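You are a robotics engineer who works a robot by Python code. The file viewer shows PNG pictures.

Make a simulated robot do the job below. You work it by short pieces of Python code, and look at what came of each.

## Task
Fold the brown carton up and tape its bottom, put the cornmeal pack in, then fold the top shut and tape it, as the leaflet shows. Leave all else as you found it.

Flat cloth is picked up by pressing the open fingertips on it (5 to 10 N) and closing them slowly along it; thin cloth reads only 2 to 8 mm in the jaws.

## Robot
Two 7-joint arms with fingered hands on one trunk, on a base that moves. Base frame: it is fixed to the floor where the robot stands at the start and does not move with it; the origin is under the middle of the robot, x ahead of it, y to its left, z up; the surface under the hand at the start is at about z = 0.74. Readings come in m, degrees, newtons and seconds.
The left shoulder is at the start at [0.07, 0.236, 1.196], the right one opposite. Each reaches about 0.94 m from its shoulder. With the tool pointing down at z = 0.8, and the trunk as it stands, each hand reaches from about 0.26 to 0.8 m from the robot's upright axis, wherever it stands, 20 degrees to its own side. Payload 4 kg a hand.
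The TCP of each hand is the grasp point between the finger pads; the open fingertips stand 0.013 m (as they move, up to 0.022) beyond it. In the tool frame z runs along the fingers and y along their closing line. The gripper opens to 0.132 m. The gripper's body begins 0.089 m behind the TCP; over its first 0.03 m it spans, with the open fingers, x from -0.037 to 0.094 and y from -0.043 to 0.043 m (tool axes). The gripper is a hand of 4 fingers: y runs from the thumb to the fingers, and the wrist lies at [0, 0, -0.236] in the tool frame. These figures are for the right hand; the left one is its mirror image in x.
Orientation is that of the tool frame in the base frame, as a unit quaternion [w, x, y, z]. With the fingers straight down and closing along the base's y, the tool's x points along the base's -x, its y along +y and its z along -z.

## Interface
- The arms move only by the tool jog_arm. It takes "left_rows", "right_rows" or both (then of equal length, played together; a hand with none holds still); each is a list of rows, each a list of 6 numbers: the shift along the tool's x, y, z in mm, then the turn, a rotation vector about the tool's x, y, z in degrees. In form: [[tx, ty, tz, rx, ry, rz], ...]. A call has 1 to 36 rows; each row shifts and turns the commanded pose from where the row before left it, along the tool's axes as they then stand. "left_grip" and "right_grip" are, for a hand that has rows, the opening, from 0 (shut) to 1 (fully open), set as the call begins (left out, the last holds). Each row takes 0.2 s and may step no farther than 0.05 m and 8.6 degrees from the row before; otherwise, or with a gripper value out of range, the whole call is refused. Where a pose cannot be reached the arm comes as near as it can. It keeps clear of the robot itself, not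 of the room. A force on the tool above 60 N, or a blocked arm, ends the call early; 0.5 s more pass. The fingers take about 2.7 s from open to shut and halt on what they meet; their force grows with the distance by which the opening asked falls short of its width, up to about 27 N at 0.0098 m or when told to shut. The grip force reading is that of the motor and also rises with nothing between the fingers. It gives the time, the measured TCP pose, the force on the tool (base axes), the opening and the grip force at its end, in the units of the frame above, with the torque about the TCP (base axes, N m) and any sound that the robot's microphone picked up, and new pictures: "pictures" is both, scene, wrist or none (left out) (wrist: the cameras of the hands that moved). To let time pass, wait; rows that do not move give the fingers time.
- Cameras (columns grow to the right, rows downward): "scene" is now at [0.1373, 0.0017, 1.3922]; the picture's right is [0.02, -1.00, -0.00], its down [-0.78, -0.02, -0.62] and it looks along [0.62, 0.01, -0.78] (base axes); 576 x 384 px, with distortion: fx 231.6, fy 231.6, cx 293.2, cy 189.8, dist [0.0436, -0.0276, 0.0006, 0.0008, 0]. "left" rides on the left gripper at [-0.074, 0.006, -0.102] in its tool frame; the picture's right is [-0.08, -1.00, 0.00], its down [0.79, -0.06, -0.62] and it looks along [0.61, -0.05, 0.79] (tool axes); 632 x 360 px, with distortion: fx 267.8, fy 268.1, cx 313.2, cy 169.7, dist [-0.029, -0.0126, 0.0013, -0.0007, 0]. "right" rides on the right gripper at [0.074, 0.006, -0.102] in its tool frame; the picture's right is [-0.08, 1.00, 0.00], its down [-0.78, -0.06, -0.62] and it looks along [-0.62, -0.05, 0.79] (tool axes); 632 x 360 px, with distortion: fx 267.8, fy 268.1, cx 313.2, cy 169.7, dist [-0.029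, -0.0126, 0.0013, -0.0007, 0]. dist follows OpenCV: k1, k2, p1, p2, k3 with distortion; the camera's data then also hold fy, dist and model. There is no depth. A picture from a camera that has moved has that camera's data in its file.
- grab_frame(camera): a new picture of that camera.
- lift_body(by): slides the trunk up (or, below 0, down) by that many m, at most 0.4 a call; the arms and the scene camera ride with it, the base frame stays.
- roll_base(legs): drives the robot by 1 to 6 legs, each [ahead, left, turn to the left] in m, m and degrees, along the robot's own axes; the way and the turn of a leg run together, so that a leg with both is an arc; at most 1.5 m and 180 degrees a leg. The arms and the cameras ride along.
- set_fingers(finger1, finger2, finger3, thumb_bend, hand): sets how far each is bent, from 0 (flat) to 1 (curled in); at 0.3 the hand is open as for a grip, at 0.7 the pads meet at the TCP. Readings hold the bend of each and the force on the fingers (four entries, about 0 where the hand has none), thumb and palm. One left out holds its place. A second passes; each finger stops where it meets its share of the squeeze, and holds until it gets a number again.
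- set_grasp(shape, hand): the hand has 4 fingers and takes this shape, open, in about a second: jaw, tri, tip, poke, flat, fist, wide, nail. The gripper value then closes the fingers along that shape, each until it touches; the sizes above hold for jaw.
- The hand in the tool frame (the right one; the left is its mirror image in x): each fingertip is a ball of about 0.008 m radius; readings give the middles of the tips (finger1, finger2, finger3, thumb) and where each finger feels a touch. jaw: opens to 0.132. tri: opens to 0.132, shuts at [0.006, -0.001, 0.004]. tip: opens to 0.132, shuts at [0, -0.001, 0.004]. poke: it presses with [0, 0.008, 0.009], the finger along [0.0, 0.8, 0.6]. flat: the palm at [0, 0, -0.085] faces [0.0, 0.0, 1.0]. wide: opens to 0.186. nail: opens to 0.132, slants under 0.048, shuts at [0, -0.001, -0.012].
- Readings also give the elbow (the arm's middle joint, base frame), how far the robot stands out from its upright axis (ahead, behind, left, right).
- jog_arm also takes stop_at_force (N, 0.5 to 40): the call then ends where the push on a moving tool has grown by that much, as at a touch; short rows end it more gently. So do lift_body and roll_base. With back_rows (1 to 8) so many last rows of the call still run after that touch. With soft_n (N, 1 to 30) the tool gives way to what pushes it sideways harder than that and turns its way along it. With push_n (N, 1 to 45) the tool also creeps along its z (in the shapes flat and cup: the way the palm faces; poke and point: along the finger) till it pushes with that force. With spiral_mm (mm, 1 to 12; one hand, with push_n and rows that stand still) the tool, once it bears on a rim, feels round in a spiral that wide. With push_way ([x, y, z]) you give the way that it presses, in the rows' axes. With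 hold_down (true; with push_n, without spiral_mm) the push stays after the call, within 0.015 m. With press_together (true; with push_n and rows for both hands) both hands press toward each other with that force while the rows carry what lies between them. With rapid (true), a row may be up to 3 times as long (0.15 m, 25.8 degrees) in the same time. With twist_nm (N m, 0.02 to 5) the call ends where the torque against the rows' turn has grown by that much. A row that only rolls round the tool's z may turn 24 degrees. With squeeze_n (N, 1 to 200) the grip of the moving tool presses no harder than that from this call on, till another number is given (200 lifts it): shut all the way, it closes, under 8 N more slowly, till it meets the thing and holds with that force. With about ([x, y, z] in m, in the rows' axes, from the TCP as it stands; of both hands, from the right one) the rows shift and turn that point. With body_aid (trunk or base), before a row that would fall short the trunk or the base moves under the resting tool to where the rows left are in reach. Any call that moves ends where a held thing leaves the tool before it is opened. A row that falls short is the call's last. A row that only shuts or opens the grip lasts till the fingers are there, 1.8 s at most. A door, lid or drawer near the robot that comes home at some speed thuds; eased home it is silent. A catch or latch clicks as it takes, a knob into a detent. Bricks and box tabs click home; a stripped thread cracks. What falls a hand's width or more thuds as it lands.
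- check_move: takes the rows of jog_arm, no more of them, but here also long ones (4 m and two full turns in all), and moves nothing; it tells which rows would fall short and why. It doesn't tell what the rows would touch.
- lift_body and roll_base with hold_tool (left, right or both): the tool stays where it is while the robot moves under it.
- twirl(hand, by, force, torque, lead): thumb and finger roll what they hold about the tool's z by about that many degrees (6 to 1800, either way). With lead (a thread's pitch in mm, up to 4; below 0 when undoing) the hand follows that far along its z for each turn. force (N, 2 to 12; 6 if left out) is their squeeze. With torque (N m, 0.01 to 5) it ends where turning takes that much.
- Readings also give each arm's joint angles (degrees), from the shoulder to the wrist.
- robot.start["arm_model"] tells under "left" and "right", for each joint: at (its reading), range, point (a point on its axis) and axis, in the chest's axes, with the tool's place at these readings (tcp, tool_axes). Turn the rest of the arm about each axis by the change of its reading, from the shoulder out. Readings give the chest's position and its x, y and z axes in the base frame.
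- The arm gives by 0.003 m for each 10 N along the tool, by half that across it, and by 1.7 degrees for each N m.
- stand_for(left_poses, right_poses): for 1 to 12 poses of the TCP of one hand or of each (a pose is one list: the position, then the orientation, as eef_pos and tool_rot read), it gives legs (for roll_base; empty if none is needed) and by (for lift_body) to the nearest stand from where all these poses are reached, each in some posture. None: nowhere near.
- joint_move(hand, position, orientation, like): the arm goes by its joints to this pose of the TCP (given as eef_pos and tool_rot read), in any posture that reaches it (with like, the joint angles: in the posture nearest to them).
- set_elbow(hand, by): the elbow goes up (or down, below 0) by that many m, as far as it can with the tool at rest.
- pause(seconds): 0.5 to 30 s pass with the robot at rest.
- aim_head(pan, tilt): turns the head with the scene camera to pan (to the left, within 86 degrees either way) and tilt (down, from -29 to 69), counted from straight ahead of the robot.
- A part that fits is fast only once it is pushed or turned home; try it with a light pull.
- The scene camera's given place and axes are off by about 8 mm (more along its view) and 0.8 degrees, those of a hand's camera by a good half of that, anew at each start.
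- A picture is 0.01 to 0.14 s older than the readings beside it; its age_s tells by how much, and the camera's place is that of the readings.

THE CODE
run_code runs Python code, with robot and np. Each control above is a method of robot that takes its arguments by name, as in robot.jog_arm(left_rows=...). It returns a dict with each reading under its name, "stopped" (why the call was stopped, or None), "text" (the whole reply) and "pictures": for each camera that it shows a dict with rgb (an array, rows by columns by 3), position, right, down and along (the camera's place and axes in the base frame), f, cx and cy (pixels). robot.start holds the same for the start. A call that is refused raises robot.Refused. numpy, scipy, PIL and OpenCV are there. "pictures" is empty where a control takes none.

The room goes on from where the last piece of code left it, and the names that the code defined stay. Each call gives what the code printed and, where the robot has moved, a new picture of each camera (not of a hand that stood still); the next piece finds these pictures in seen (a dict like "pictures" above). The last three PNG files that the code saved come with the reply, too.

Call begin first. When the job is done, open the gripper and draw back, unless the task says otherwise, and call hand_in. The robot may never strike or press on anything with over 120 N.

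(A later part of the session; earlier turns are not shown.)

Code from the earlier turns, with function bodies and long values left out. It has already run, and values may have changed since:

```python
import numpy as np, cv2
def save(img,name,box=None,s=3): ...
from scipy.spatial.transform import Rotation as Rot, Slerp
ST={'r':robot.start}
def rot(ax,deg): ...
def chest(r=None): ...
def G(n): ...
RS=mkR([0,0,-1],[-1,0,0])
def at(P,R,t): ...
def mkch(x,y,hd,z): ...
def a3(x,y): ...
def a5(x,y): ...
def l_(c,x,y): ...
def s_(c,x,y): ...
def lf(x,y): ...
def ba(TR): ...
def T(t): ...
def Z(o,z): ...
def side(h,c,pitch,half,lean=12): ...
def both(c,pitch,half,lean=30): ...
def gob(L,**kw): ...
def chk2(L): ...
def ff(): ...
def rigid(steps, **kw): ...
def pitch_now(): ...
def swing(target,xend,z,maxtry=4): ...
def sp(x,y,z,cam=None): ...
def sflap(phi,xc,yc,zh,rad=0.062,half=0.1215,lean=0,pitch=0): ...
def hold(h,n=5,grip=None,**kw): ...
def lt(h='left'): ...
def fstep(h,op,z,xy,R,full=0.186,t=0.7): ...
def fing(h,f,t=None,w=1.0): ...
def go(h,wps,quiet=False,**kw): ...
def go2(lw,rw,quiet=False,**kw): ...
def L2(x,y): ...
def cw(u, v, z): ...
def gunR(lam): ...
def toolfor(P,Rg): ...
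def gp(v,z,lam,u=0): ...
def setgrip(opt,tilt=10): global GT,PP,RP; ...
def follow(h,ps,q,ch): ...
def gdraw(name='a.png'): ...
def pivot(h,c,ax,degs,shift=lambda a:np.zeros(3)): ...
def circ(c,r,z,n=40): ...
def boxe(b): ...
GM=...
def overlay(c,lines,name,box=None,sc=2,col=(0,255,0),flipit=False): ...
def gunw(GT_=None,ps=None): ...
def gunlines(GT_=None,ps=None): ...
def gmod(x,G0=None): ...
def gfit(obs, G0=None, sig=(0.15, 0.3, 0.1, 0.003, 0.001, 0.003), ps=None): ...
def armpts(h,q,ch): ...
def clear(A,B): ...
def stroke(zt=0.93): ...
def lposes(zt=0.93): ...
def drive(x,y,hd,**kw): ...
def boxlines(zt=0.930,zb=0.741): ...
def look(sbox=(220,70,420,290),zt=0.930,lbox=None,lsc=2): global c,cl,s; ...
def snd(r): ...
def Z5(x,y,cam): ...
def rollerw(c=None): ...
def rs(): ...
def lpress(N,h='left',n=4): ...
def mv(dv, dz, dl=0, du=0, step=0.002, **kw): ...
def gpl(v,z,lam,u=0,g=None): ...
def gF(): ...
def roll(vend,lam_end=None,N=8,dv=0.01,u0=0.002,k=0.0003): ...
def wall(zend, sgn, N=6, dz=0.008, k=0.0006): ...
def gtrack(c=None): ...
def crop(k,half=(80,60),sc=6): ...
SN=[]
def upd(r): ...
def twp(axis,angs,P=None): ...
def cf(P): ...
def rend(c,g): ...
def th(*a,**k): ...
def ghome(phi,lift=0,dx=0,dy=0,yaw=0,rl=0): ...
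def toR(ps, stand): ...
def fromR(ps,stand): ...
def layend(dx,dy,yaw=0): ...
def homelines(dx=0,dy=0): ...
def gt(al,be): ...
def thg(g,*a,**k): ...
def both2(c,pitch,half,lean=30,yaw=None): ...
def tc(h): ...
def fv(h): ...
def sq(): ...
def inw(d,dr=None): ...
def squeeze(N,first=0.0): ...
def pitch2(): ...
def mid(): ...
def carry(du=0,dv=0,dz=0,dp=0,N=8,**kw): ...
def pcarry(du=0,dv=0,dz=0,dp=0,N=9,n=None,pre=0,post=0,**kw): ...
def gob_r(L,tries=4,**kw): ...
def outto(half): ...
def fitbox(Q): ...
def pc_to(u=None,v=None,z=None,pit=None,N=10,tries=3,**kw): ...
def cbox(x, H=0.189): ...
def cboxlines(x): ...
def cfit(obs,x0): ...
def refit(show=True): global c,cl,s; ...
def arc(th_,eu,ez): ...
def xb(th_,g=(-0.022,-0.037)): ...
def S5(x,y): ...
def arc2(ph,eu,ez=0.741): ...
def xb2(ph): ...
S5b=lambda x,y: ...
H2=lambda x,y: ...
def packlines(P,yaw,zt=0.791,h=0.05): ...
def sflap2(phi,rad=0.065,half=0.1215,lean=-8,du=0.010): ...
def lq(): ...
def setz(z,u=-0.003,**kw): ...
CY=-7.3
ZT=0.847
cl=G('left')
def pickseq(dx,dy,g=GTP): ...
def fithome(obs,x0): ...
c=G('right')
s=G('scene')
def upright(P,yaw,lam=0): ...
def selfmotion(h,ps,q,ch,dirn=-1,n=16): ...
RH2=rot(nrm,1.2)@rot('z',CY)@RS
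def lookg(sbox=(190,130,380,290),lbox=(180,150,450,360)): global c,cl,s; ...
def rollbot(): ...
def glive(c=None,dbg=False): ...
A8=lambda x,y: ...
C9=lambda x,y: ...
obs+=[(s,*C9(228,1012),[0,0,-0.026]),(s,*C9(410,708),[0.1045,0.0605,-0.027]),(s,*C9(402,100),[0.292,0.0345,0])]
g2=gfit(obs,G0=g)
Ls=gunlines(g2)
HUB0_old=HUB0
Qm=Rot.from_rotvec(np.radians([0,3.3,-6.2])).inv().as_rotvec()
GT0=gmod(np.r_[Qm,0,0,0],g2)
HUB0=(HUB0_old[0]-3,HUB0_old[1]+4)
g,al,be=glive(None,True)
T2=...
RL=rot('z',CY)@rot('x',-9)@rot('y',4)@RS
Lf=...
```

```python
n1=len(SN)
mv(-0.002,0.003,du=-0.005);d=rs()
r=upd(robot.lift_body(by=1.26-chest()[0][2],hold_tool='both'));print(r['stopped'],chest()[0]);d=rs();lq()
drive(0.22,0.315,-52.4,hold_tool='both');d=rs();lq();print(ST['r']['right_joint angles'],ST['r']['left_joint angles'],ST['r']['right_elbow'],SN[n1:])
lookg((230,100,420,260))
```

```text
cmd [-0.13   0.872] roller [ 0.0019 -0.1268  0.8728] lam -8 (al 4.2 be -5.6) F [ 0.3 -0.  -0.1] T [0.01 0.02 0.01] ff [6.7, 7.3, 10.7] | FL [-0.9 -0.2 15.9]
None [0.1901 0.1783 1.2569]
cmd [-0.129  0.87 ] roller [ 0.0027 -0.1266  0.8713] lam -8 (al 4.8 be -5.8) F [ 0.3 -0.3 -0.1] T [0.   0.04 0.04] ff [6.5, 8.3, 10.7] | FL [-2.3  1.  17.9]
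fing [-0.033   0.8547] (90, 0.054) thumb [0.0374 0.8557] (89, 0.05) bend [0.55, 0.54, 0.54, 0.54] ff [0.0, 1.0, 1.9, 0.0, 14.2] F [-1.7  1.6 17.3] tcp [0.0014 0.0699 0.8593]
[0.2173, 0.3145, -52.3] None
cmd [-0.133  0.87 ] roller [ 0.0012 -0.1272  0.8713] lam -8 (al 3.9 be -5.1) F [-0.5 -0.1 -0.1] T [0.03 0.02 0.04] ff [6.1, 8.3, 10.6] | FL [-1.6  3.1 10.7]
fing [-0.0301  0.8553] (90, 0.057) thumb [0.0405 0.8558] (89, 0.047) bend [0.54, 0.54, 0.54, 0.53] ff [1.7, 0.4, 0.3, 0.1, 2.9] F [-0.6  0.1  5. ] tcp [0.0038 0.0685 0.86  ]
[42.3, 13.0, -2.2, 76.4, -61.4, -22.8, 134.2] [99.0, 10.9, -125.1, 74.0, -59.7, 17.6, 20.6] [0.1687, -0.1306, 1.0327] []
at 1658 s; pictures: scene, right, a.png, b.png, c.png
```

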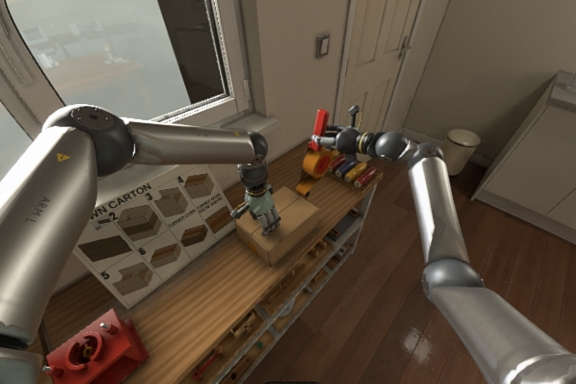

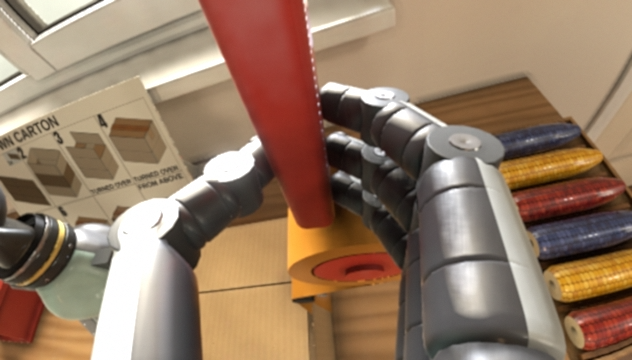

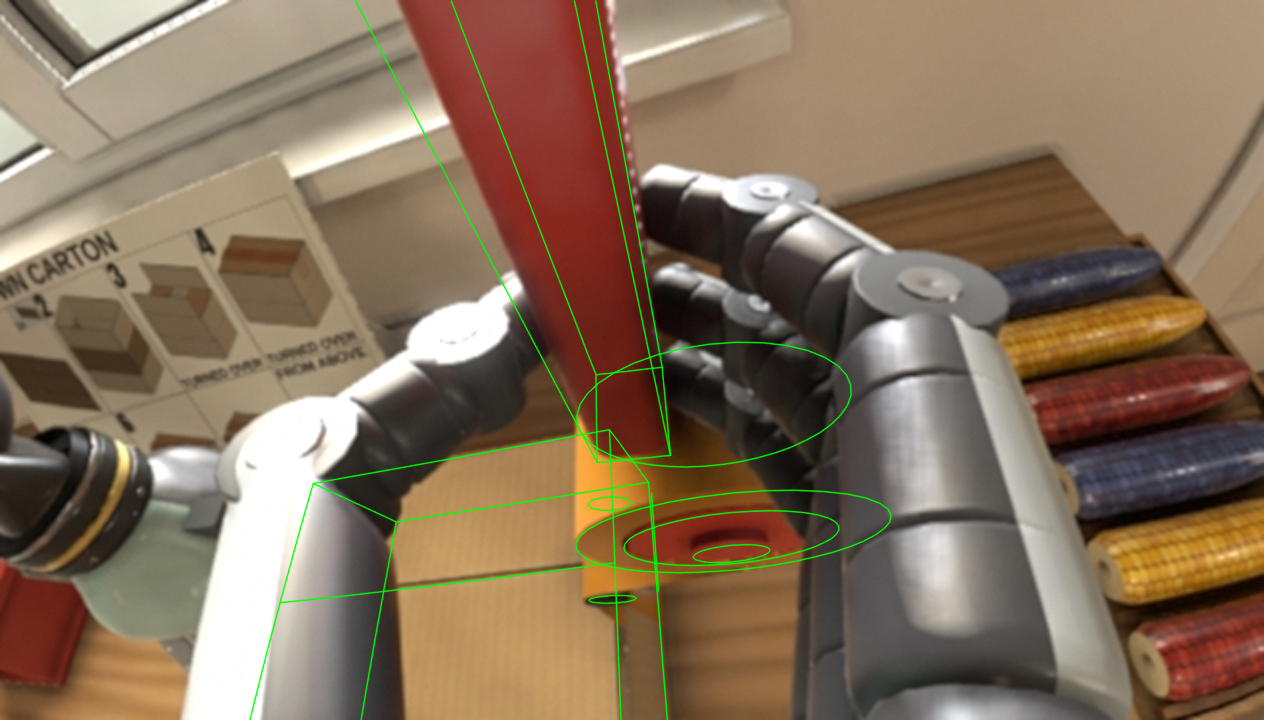

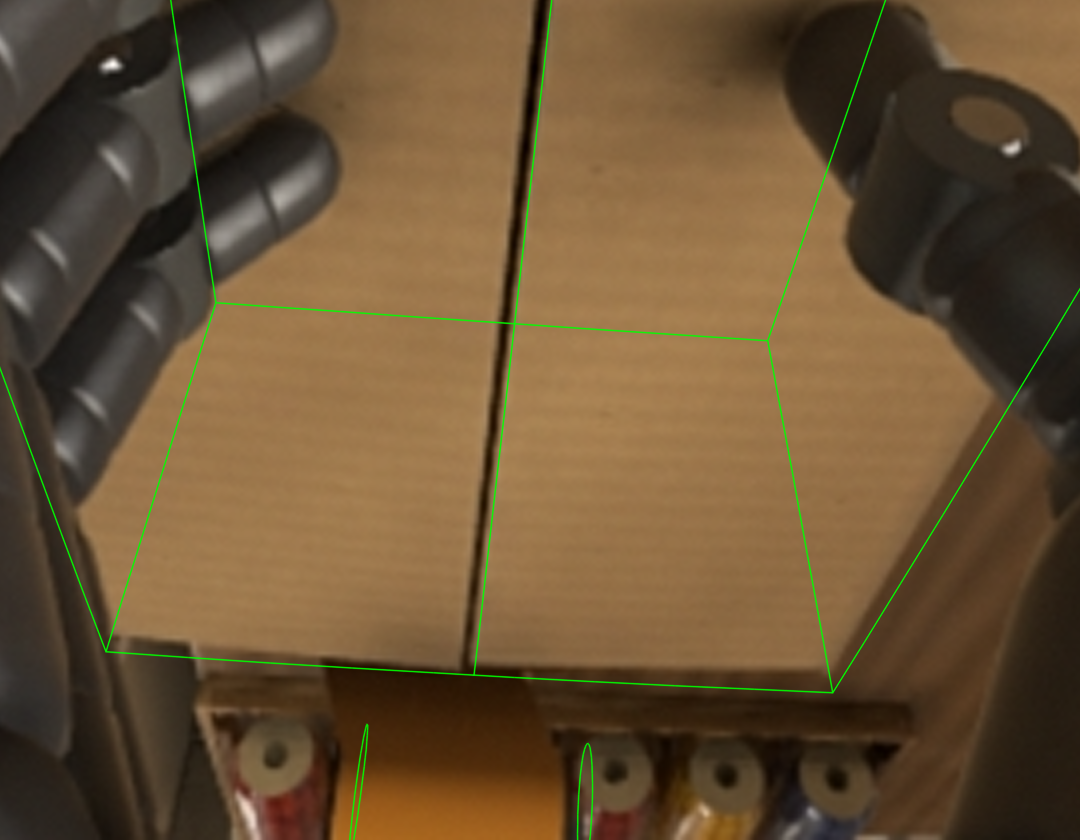

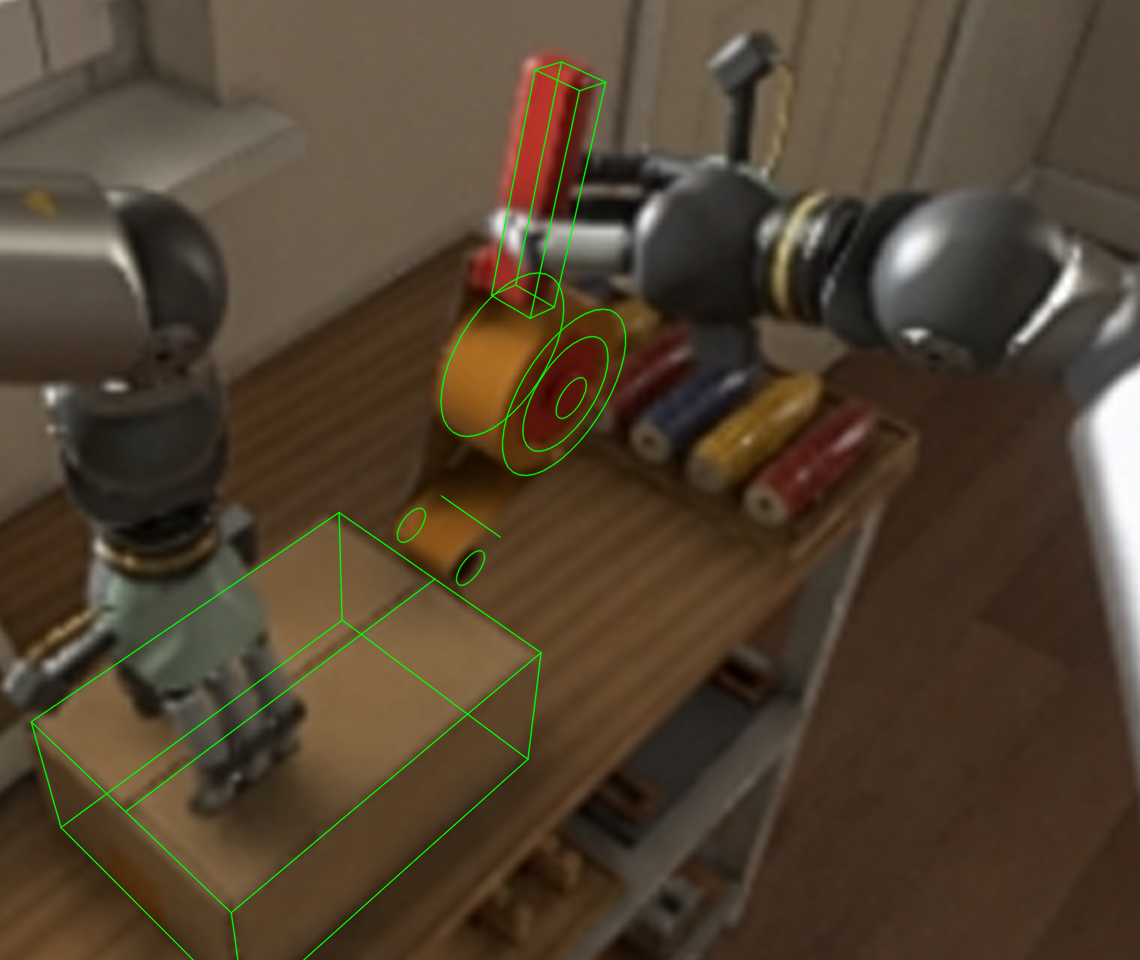

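```python
lpress(16,n=5);lq();n1=len(SN)
mv(-0.117-d[1],-0.004,du=0.002);d=rs()
for i in range(10):
    F=gF()
    if F[2]>6.5: break
    mv(float(np.clip(-0.117-d[1],-0.002,0.002)),-0.003 if F[2]<1.5 else -0.0012);d=rs()
print(SN[n1:]);lookg((230,100,420,260))
```

```text
press [0.9, -0.2, 14.9]
fing [-0.0322  0.8537] (91, 0.055) thumb [0.0387 0.8545] (91, 0.048) bend [0.54, 0.54, 0.54, 0.54] ff [2.5, 0.3, 3.2, 0.1, 8.9] F [ 0.5 -0.2 15.1] tcp [0.0028 0.0691 0.8584]
cmd [-0.123  0.868] roller [ 0.0027 -0.116   0.8696] lam -9 (al 4.2 be -4.7) F [ 0.4 -0.3  0.1] T [0.05 0.01 0.02] ff [6.3, 8.8, 10.5] | FL [ 0.3 -0.4 15. ]
cmd [-0.122  0.863] roller [ 0.0042 -0.1158  0.8651] lam -9 (al 4.5 be -4.8) F [ 0.1  0.1 -0.1] T [0.04 0.02 0.  ] ff [6.3, 8.7, 10.5] | FL [ 0.7 -0.5 15.6]
cmd [-0.125  0.86 ] roller [ 0.0025 -0.117   0.8624] lam -9 (al 3.4 be -4.4) F [-0.  -0.1 -0.2] T [ 0.02  0.02 -0.01] ff [6.3, 8.7, 10.4] | FL [ 0.9 -0.5 14.4]
cmd [-0.124  0.858] roller [ 0.0038 -0.1171  0.8604] lam -9 (al 4.1 be -4.6) F [ 0.5 -0.2 -0.3] T [-0.01 -0.    0.02] ff [6.5, 8.6, 10.5] | FL [ 0.4 -0.6 15.3]
cmd [-0.123  0.855] roller [ 0.0039 -0.1167  0.8568] lam -9 (al 4.0 be -4.8) F [-0.2  0.1 -0.3] T [0.01 0.04 0.02] ff [6.4, 8.5, 10.5] | FL [ 0.5  0.1 15.4]
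cmd [-0.124  0.852] roller [-0.001  -0.1156  0.8547] lam -9 (al 2.9 be -4.1) F [ 0.4 -0.3  1.6] T [ 0.05 -0.01 -0.02] ff [6.9, 8.6, 9.9] | FL [ 0.4 -0.2 15.2]
cmd [-0.126  0.851] roller [-0.0015 -0.1143  0.8543] lam -10 (al 2.5 be -3.4) F [ 0.6 -0.1  2.7] T [ 0.14 -0.   -0.01] ff [7.6, 8.6, 9.4] | FL [ 0.7 -0.2 15.8]
cmd [-0.125  0.851] roller [-0.0016 -0.1122  0.8548] lam -11 (al 2.7 be -3.0) F [ 0.4 -0.1  2.5] T [0.19 0.01 0.01] ff [7.7, 8.6, 9.2] | FL [ 0.  -0.7 14.8]
cmd [-0.127  0.848] roller [-0.0012 -0.1125  0.8532] lam -11 (al 2.4 be -2.4) F [ 0.  -0.4  3.6] T [ 0.23 -0.01 -0.01] ff [8.2, 8.7, 9.2] | FL [ 0.5 -0.8 14.8]
   SOUND heard rip
cmd [-0.129  0.848] roller [-0.0016 -0.1127  0.8538] lam -12 (al 2.5 be -1.8) F [ 0.2 -0.7  4.2] T [ 0.3  -0.03 -0.03] ff [8.7, 8.5, 8.9] | FL [ 0.4 -0.2 15. ]
cmd [-0.13   0.849] roller [-0.0006 -0.1124  0.8549] lam -12 (al 2.9 be -1.4) F [ 0.5 -0.6  5.2] T [ 0.29  0.01 -0.05] ff [8.7, 8.5, 8.9] | FL [ 0.4 -1.2 15.5]
[(1677.3, 'heard: rip')]
at 1679 s; pictures: scene, right, a.png, b.png, c.png
```

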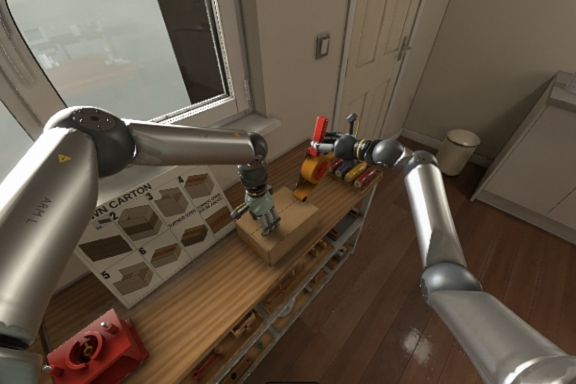

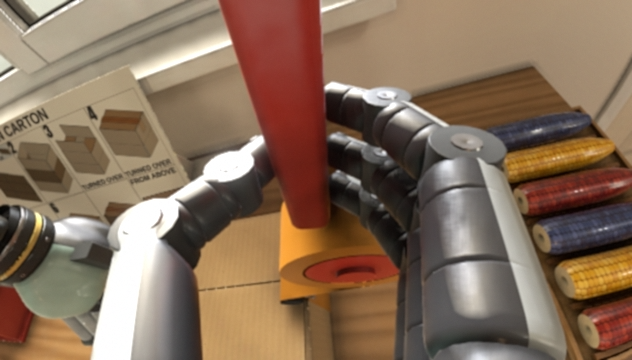

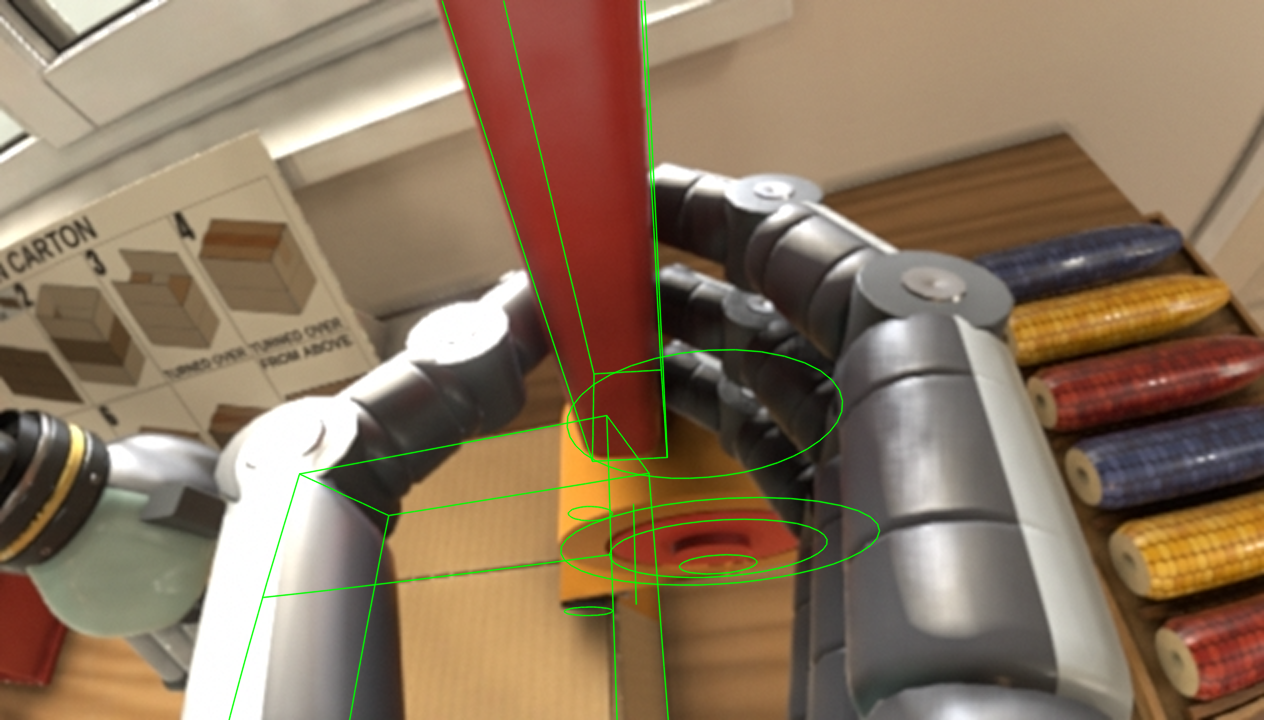

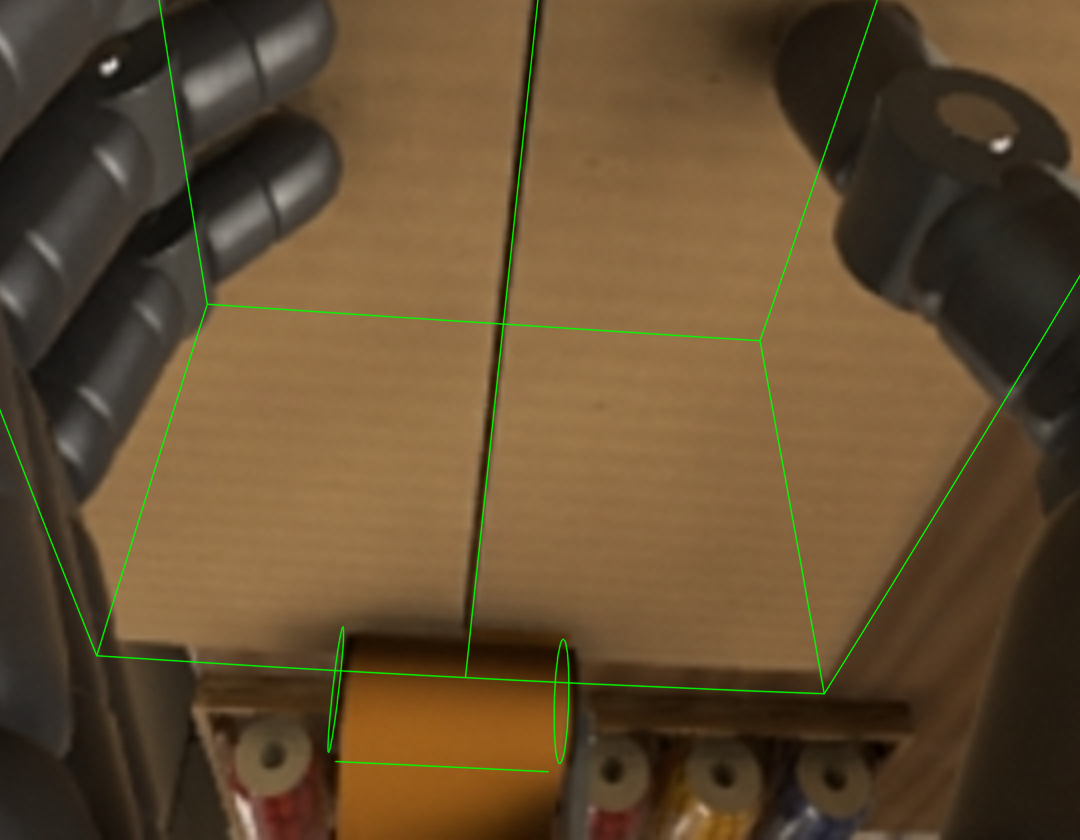

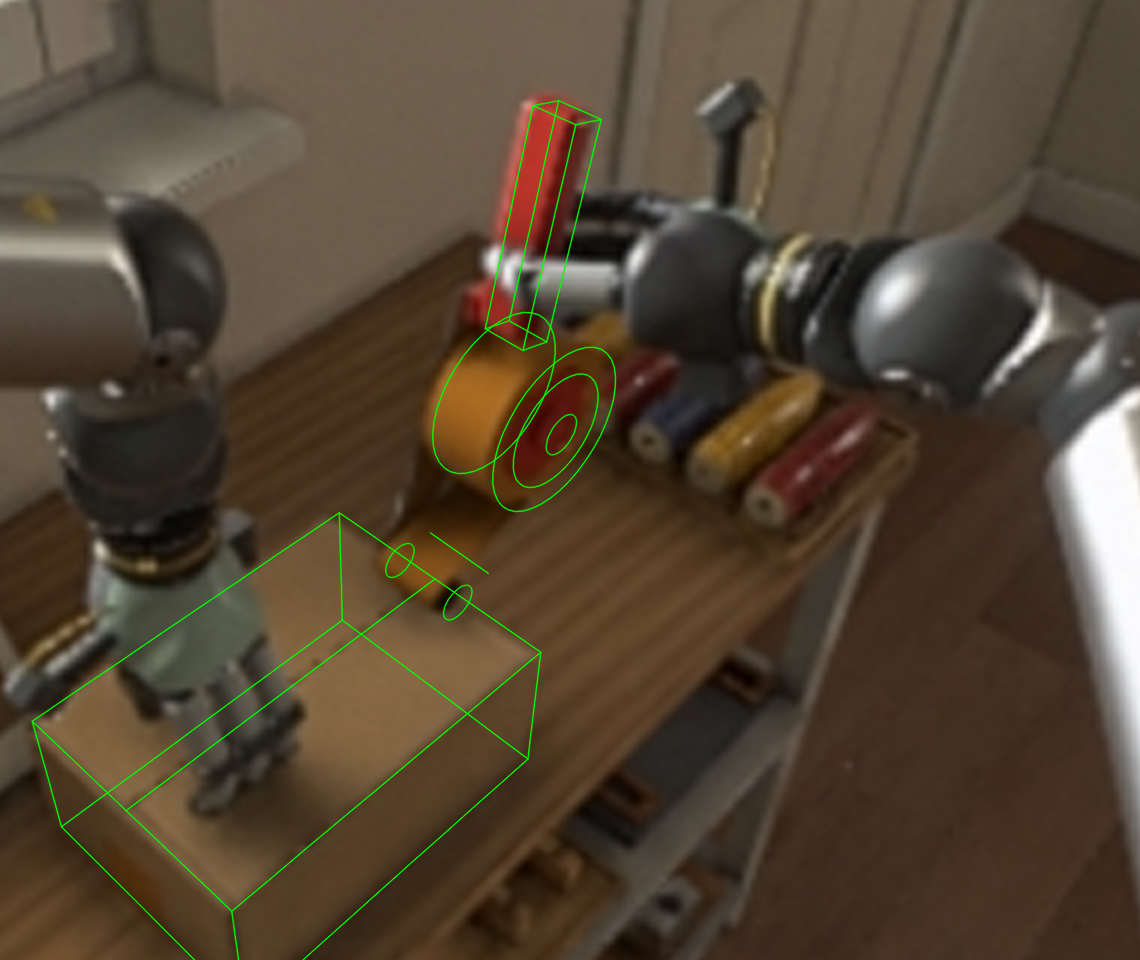

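```python
n1=len(SN)
roll(-0.04,2,N=8,u0=0.000);print(SN[n1:],ST['r']['right_joint angles']);lookg((230,100,420,260),(150,100,480,360))
```

```text
cmd [-0.13   0.849] roller [-0.0014 -0.1125  0.8548] lam -12 (al 2.5 be -1.4) F [ 0.1 -0.5  5.2] T [0.28 0.05 0.01] ff [8.7, 8.5, 8.9] | FL [ 0.8 -0.4 14.7]
   SOUND heard rip
cmd [-0.12   0.846] roller [ 0.002  -0.0998  0.8525] lam -11 (al 4.0 be 0.1) F [ 0.3 -0.3  5.2] T [ 0.35 -0.03  0.03] ff [9.2, 8.7, 8.2] | FL [ 1.  -0.7 15.2]
cmd [-0.112  0.848] roller [ 0.0001 -0.0884  0.854 ] lam -9 (al 3.7 be 0.8) F [ 0.5 -0.9  7. ] T [0.35 0.01 0.  ] ff [9.6, 8.8, 7.9] | FL [ 0.4 -0.2 14.6]
   SOUND heard rip
cmd [-0.102  0.848] roller [-0.0016 -0.0788  0.8534] lam -7 (al 3.3 be 0.8) F [ 0.3 -0.9  7.4] T [ 0.29 -0.01  0.04] ff [9.7, 8.7, 7.8] | FL [ 0.7 -1.1 13.9]
cmd [-0.093  0.848] roller [ 0.001  -0.0701  0.8526] lam -5 (al 3.7 be 0.5) F [ 0.1 -1.   8.8] T [0.3  0.01 0.  ] ff [10.0, 8.7, 8.2] | FL [ 0.7 -0.8 15.3]
   SOUND heard rip
cmd [-0.082  0.851] roller [-0.004  -0.0581  0.8548] lam -3 (al 2.0 be -0.1) F [-0.5 -1.1  8.3] T [0.23 0.04 0.01] ff [9.7, 8.7, 8.8] | FL [ 0.5 -0.9 14.6]
cmd [-0.072  0.852] roller [-0.0037 -0.0515  0.8544] lam 1 (al 2.1 be -1.0) F [ 0.1 -1.   8.7] T [0.19 0.03 0.03] ff [9.1, 8.8, 9.1] | FL [ 0.8 -1.3 14.8]
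cmd [-0.065  0.853] roller [-0.003  -0.0437  0.8546] lam 2 (al 1.6 be -0.9) F [ 0.4 -1.  10.2] T [0.15 0.03 0.01] ff [9.0, 8.9, 9.3] | FL [ 1.8 -1.5 14.9]
   SOUND heard rip
cmd [-0.059  0.852] roller [-0.0027 -0.0386  0.854 ] lam 2 (al 1.7 be -0.9) F [-0.1 -1.   9.7] T [0.14 0.05 0.04] ff [9.0, 8.7, 9.1] | FL [ 1.  -1.7 13.7]
[(1681.0, 'heard: rip'), (1684.5, 'heard: rip'), (1688.0, 'heard: rip'), (1692.8, 'heard: rip')] [27.6, 8.3, -10.8, 101.4, -49.2, -36.2, 125.3]
at 1693 s; pictures: scene, right, a.png, b.png, c.png
```

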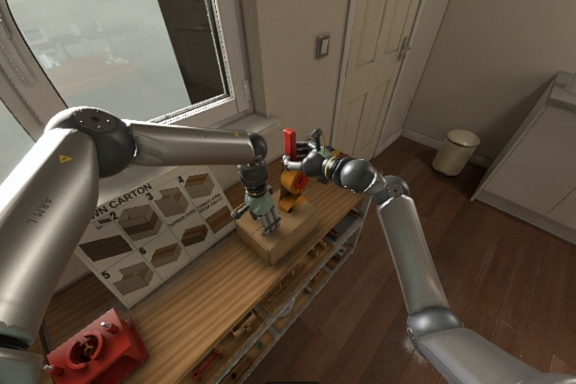

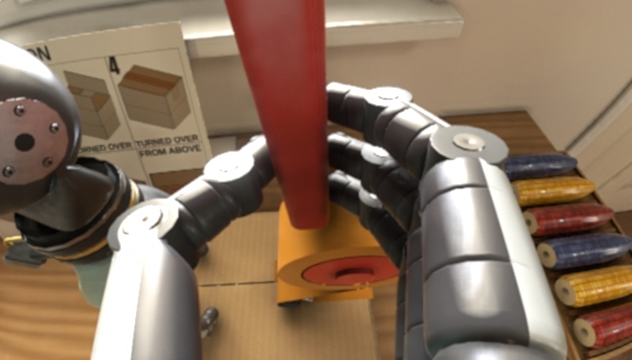

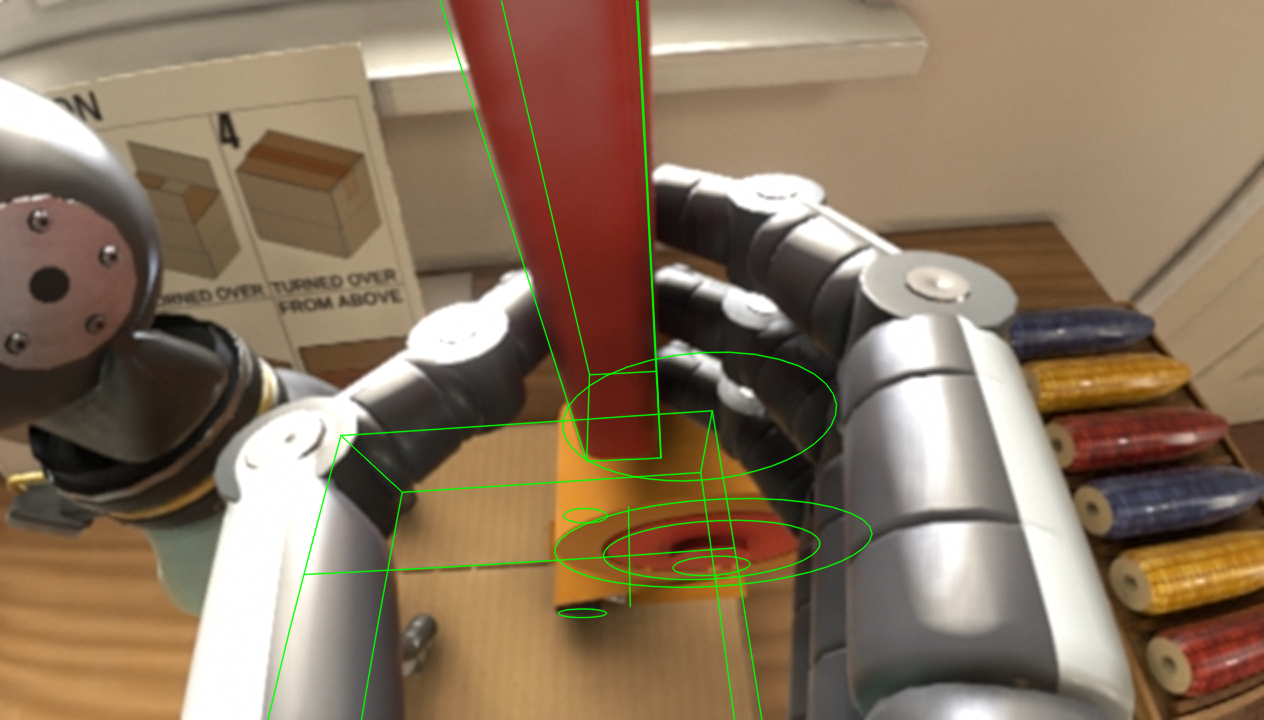

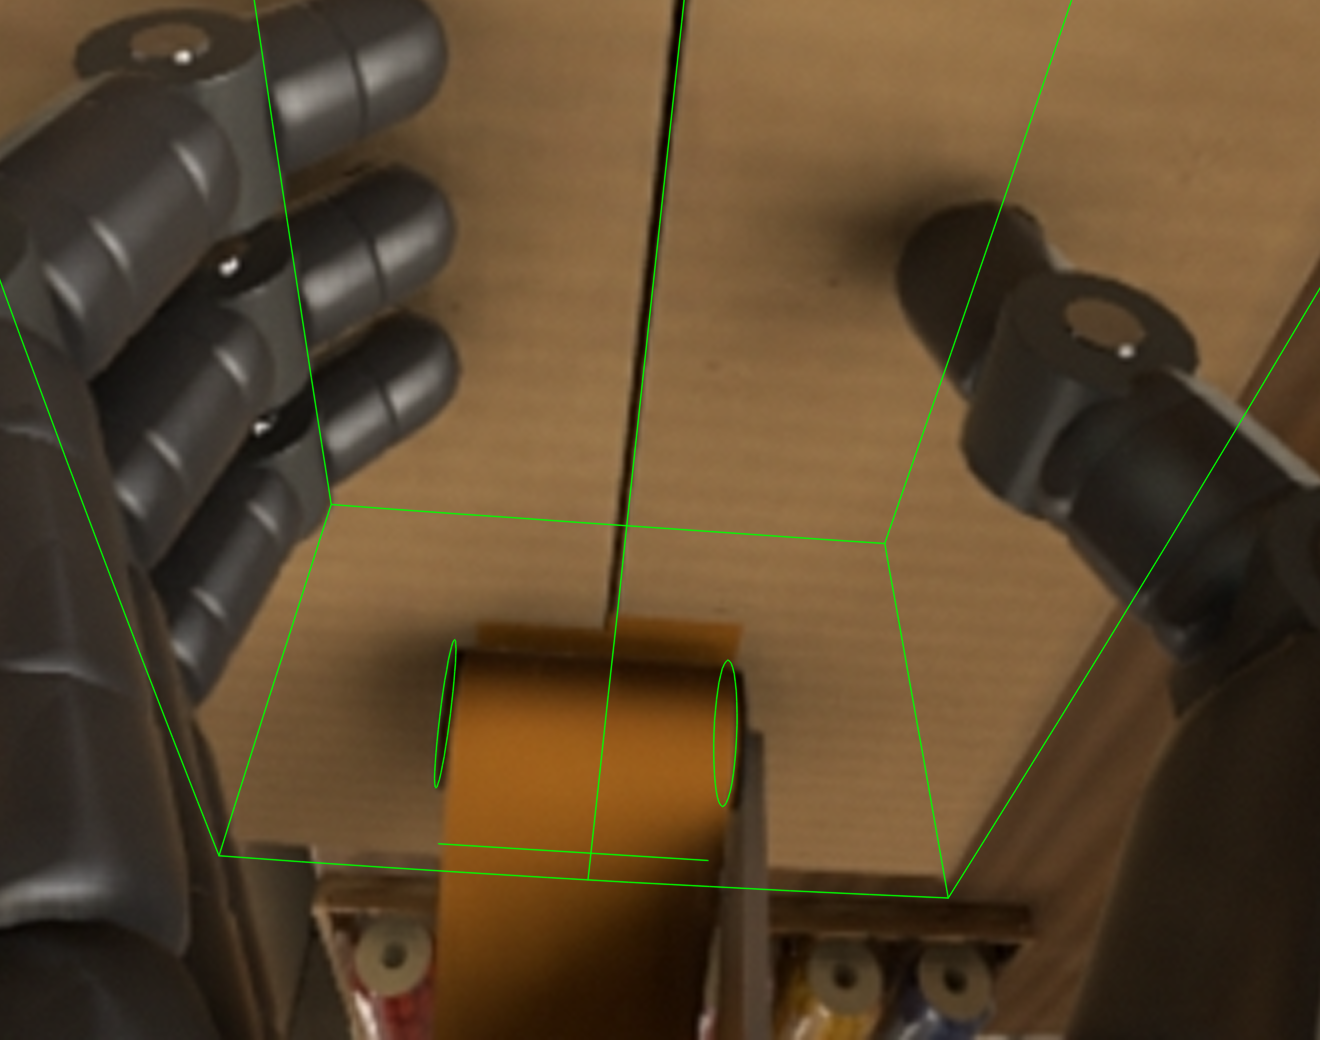

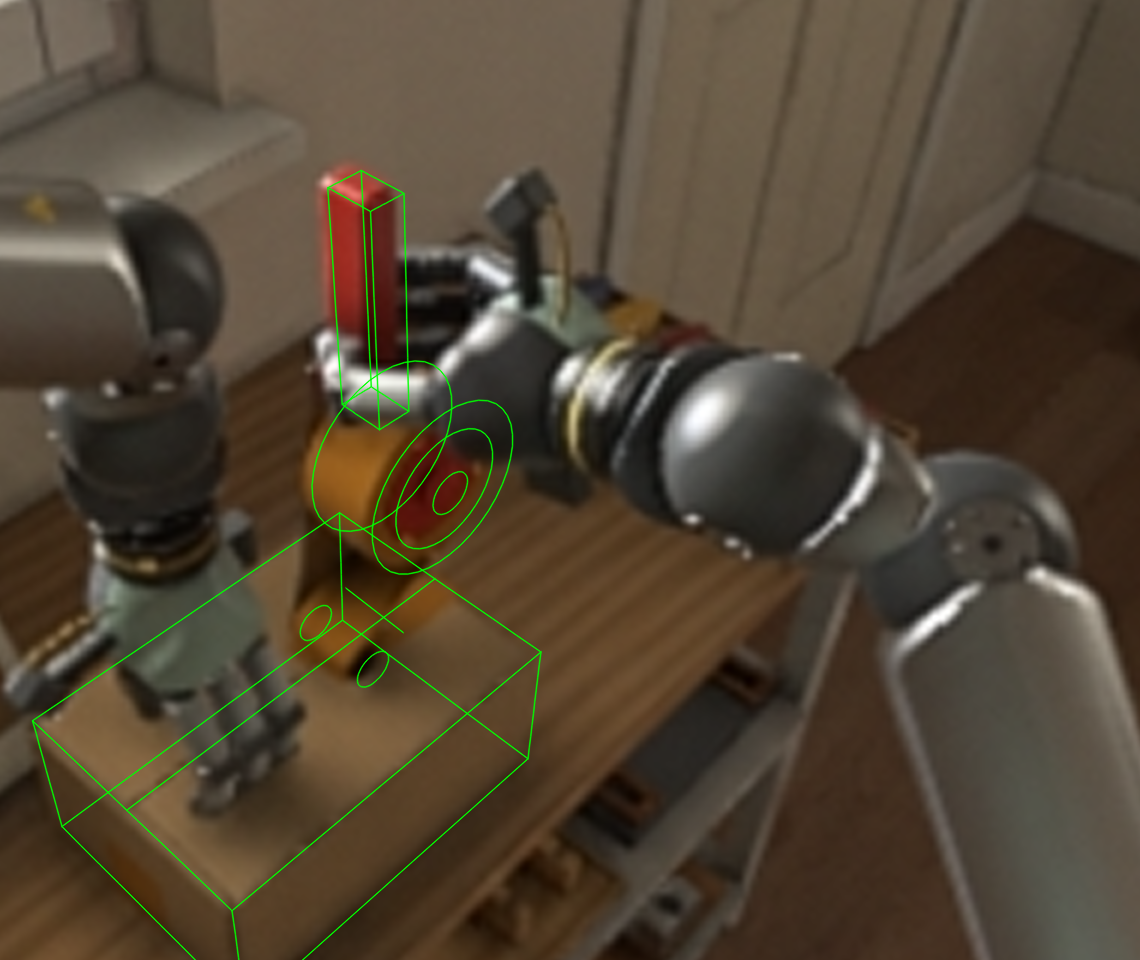

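```python
tipJ=np.array([0,0.074,0.005])
for k in range(3):
    r=go('left',[(cw(0.003,0.075,0.895),RH2)],step=0.008,quiet=True)
    if not r['stopped']: break
fing('left',0.3,1.0,1.0);print(ST['r']['left_fingertips'])
tipJ=np.array(ST['r']['left_fingertips'])[:3].mean(0)
r=go('left',[at(cw(0.066,0.06,0.885),RL,tipJ)],step=0.012,dstep=2,quiet=True,stop_at_force=4);lq();d=rs()
cl=G('left');overlay(cl,boxlines(ZT),'a.png')
```

```text
[[-0.0223, 0.0734, 0.0064], [-0.0004, 0.0737, 0.0069], [0.0227, 0.0742, 0.0057], [0.0002, 0.0271, -0.0341]]
fing [0.0662 0.885 ] (39, 0.045) thumb [0.1181 0.9278] (-15, 0.089) bend [0.3, 0.3, 0.3, 1.0] ff [0.0, 0.0, 0.0, 0.0, 0.0] F [-0.6 -0.2  0. ] tcp [0.1402 0.0602 0.8857]
cmd [-0.058  0.851] roller [ 0.0004 -0.0367  0.8527] lam 1 (al 2.3 be -0.8) F [-0.1 -0.7  9. ] T [0.24 0.04 0.01] ff [10.0, 8.9, 7.6] | FL [-0.1  0.1  0.2]
at 1704 s; pictures: scene, left, a.png
```

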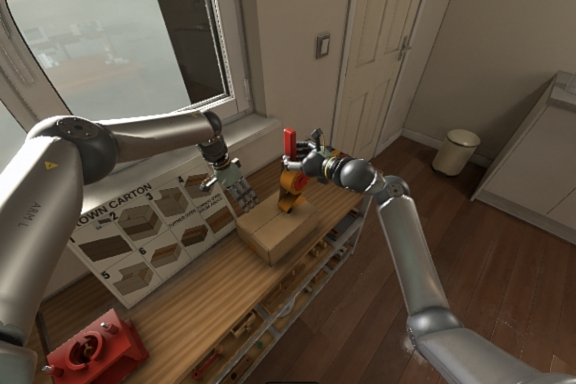

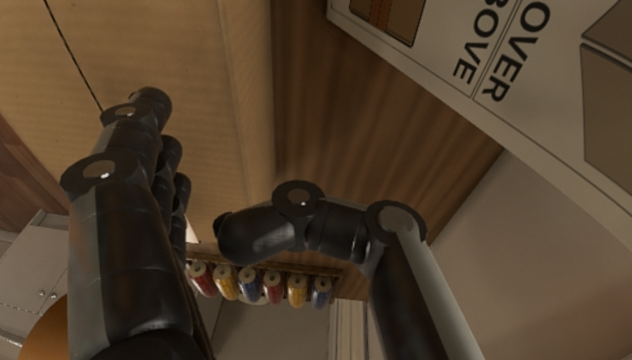

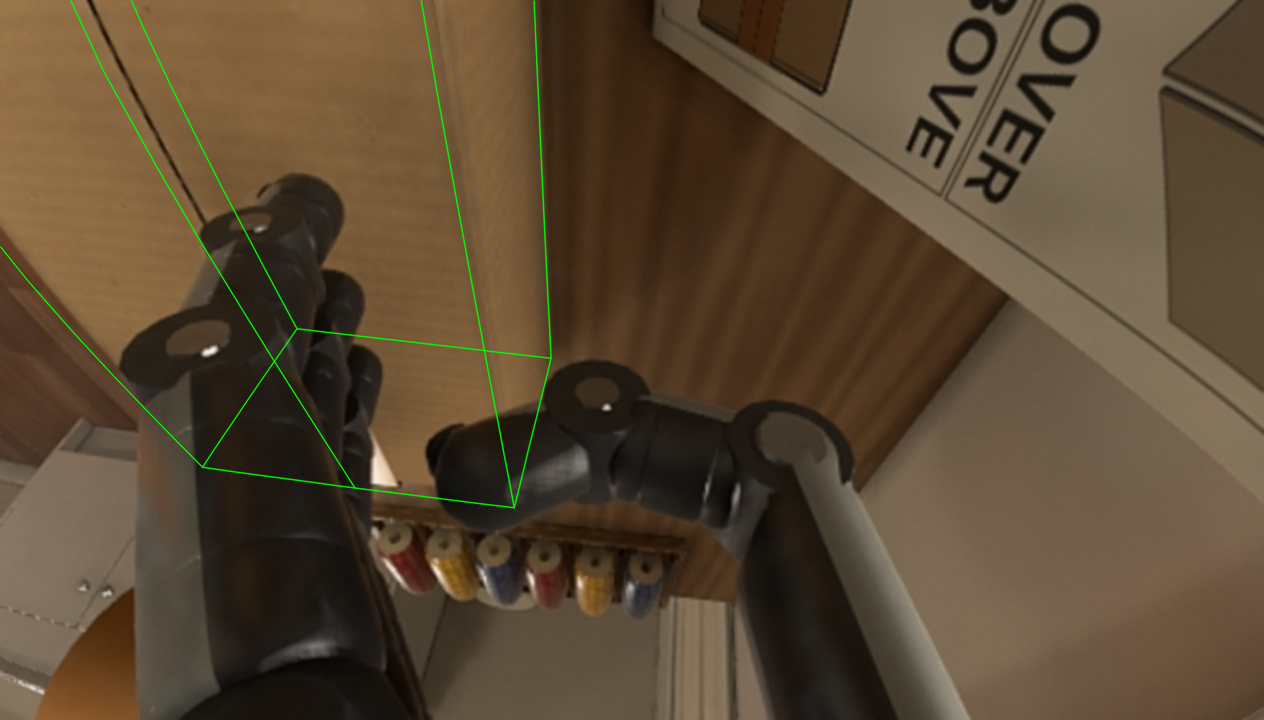

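```python
r=go('left',[at(cw(0.068,0.06,0.855),RL,tipJ)],step=0.003,quiet=True,stop_at_force=3);lpress(10,n=6);lq()
n1=len(SN)
roll(0.04,11,N=8,u0=-0.001);print(SN[n1:],ST['r']['right_joint angles']);lookg((200,100,390,260),(0,0,330,260))
```

```text
STOPPED: stopped in row 1 (left hand): the held thing left the tool; the commanded pose is now the measured one
press [0.1, -0.3, 8.7]
fing [0.0689 0.853 ] (97, 0.019) thumb [0.1228 0.8941] (-27, 0.061) bend [0.29, 0.3, 0.3, 1.0] ff [9.1, 0.0, 0.0, 0.0, 0.1] F [-0.4 -0.5  9.5] tcp [0.1432 0.0613 0.8502]
cmd [-0.058  0.853] roller [ 0.0003 -0.0345  0.8556] lam 0 (al 2.0 be -0.0) F [-0.2  0.   4. ] T [0.19 0.08 0.02] ff [9.8, 8.7, 7.5] | FL [ 0.7 -1.4  7.6]
cmd [-0.048  0.854] roller [ 0.0006 -0.0261  0.8555] lam 2 (al 2.3 be -0.6) F [ 0.1 -0.4  6.3] T [ 0.14  0.08 -0.02] ff [9.6, 8.7, 8.0] | FL [ 0.2 -1.1  8.2]
   SOUND heard rip
cmd [-0.039  0.854] roller [-0.0011 -0.0193  0.8544] lam 5 (al 1.9 be -1.4) F [ 0.1 -0.6  9. ] T [0.05 0.05 0.  ] ff [9.2, 8.8, 8.7] | FL [-0.9 -0.7  9. ]
cmd [-0.029  0.854] roller [ 0.0019 -0.0083  0.8548] lam 5 (al 2.9 be -0.9) F [ 0.2 -0.3  7.9] T [ 0.13  0.05 -0.03] ff [9.8, 8.8, 8.1] | FL [-1.7 -0.4  8.9]
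cmd [-0.02   0.854] roller [ 0.001  -0.0019  0.8538] lam 7 (al 3.0 be -1.6) F [ 0.4 -0.6  8.9] T [ 0.1   0.02 -0.03] ff [9.7, 8.9, 8.2] | FL [-0.7 -1.1  7.8]
   SOUND heard rip
cmd [-0.007  0.856] roller [-0.0006  0.0099  0.8553] lam 8 (al 2.7 be -1.9) F [-0.2 -0.6  6.8] T [ 0.04  0.02 -0.03] ff [9.1, 8.8, 8.4] | FL [-0.3 -0.4  8.4]
cmd [-0.001  0.855] roller [-0.0019  0.0168  0.8542] lam 9 (al 2.9 be -1.9) F [ 0.1 -0.5  7.7] T [-0.02  0.02  0.  ] ff [8.2, 8.8, 9.4] | FL [-1.2 -0.7  8.7]
   SOUND heard rip
cmd [0.011 0.856] roller [-0.0019  0.025   0.8556] lam 11 (al 2.6 be -2.8) F [ 0.  -1.1  8.7] T [-0.07  0.08  0.03] ff [8.3, 9.0, 9.7] | FL [-0.8 -0.4  9.3]
cmd [0.02  0.856] roller [-0.0014  0.0345  0.8547] lam 11 (al 2.6 be -2.8) F [ 0.1 -0.5  8.1] T [-0.07  0.01  0.  ] ff [8.1, 8.9, 9.6] | FL [ 0.1 -0.9  7.8]
cmd [0.023 0.856] roller [-0.0015  0.0386  0.8553] lam 11 (al 2.3 be -2.5) F [ 0.1 -0.7  7.8] T [-0.1   0.04 -0.02] ff [7.9, 9.1, 10.1] | FL [ 1.  -0.7  6.8]
[(1718.1, 'heard: rip'), (1723.5, 'heard: rip'), (1727.1, 'heard: rip')] [18.2, 4.4, -23.8, 115.6, -31.5, -48.7, 110.6]
at 1731 s; pictures: scene, right, left, a.png, b.png, c.png
```

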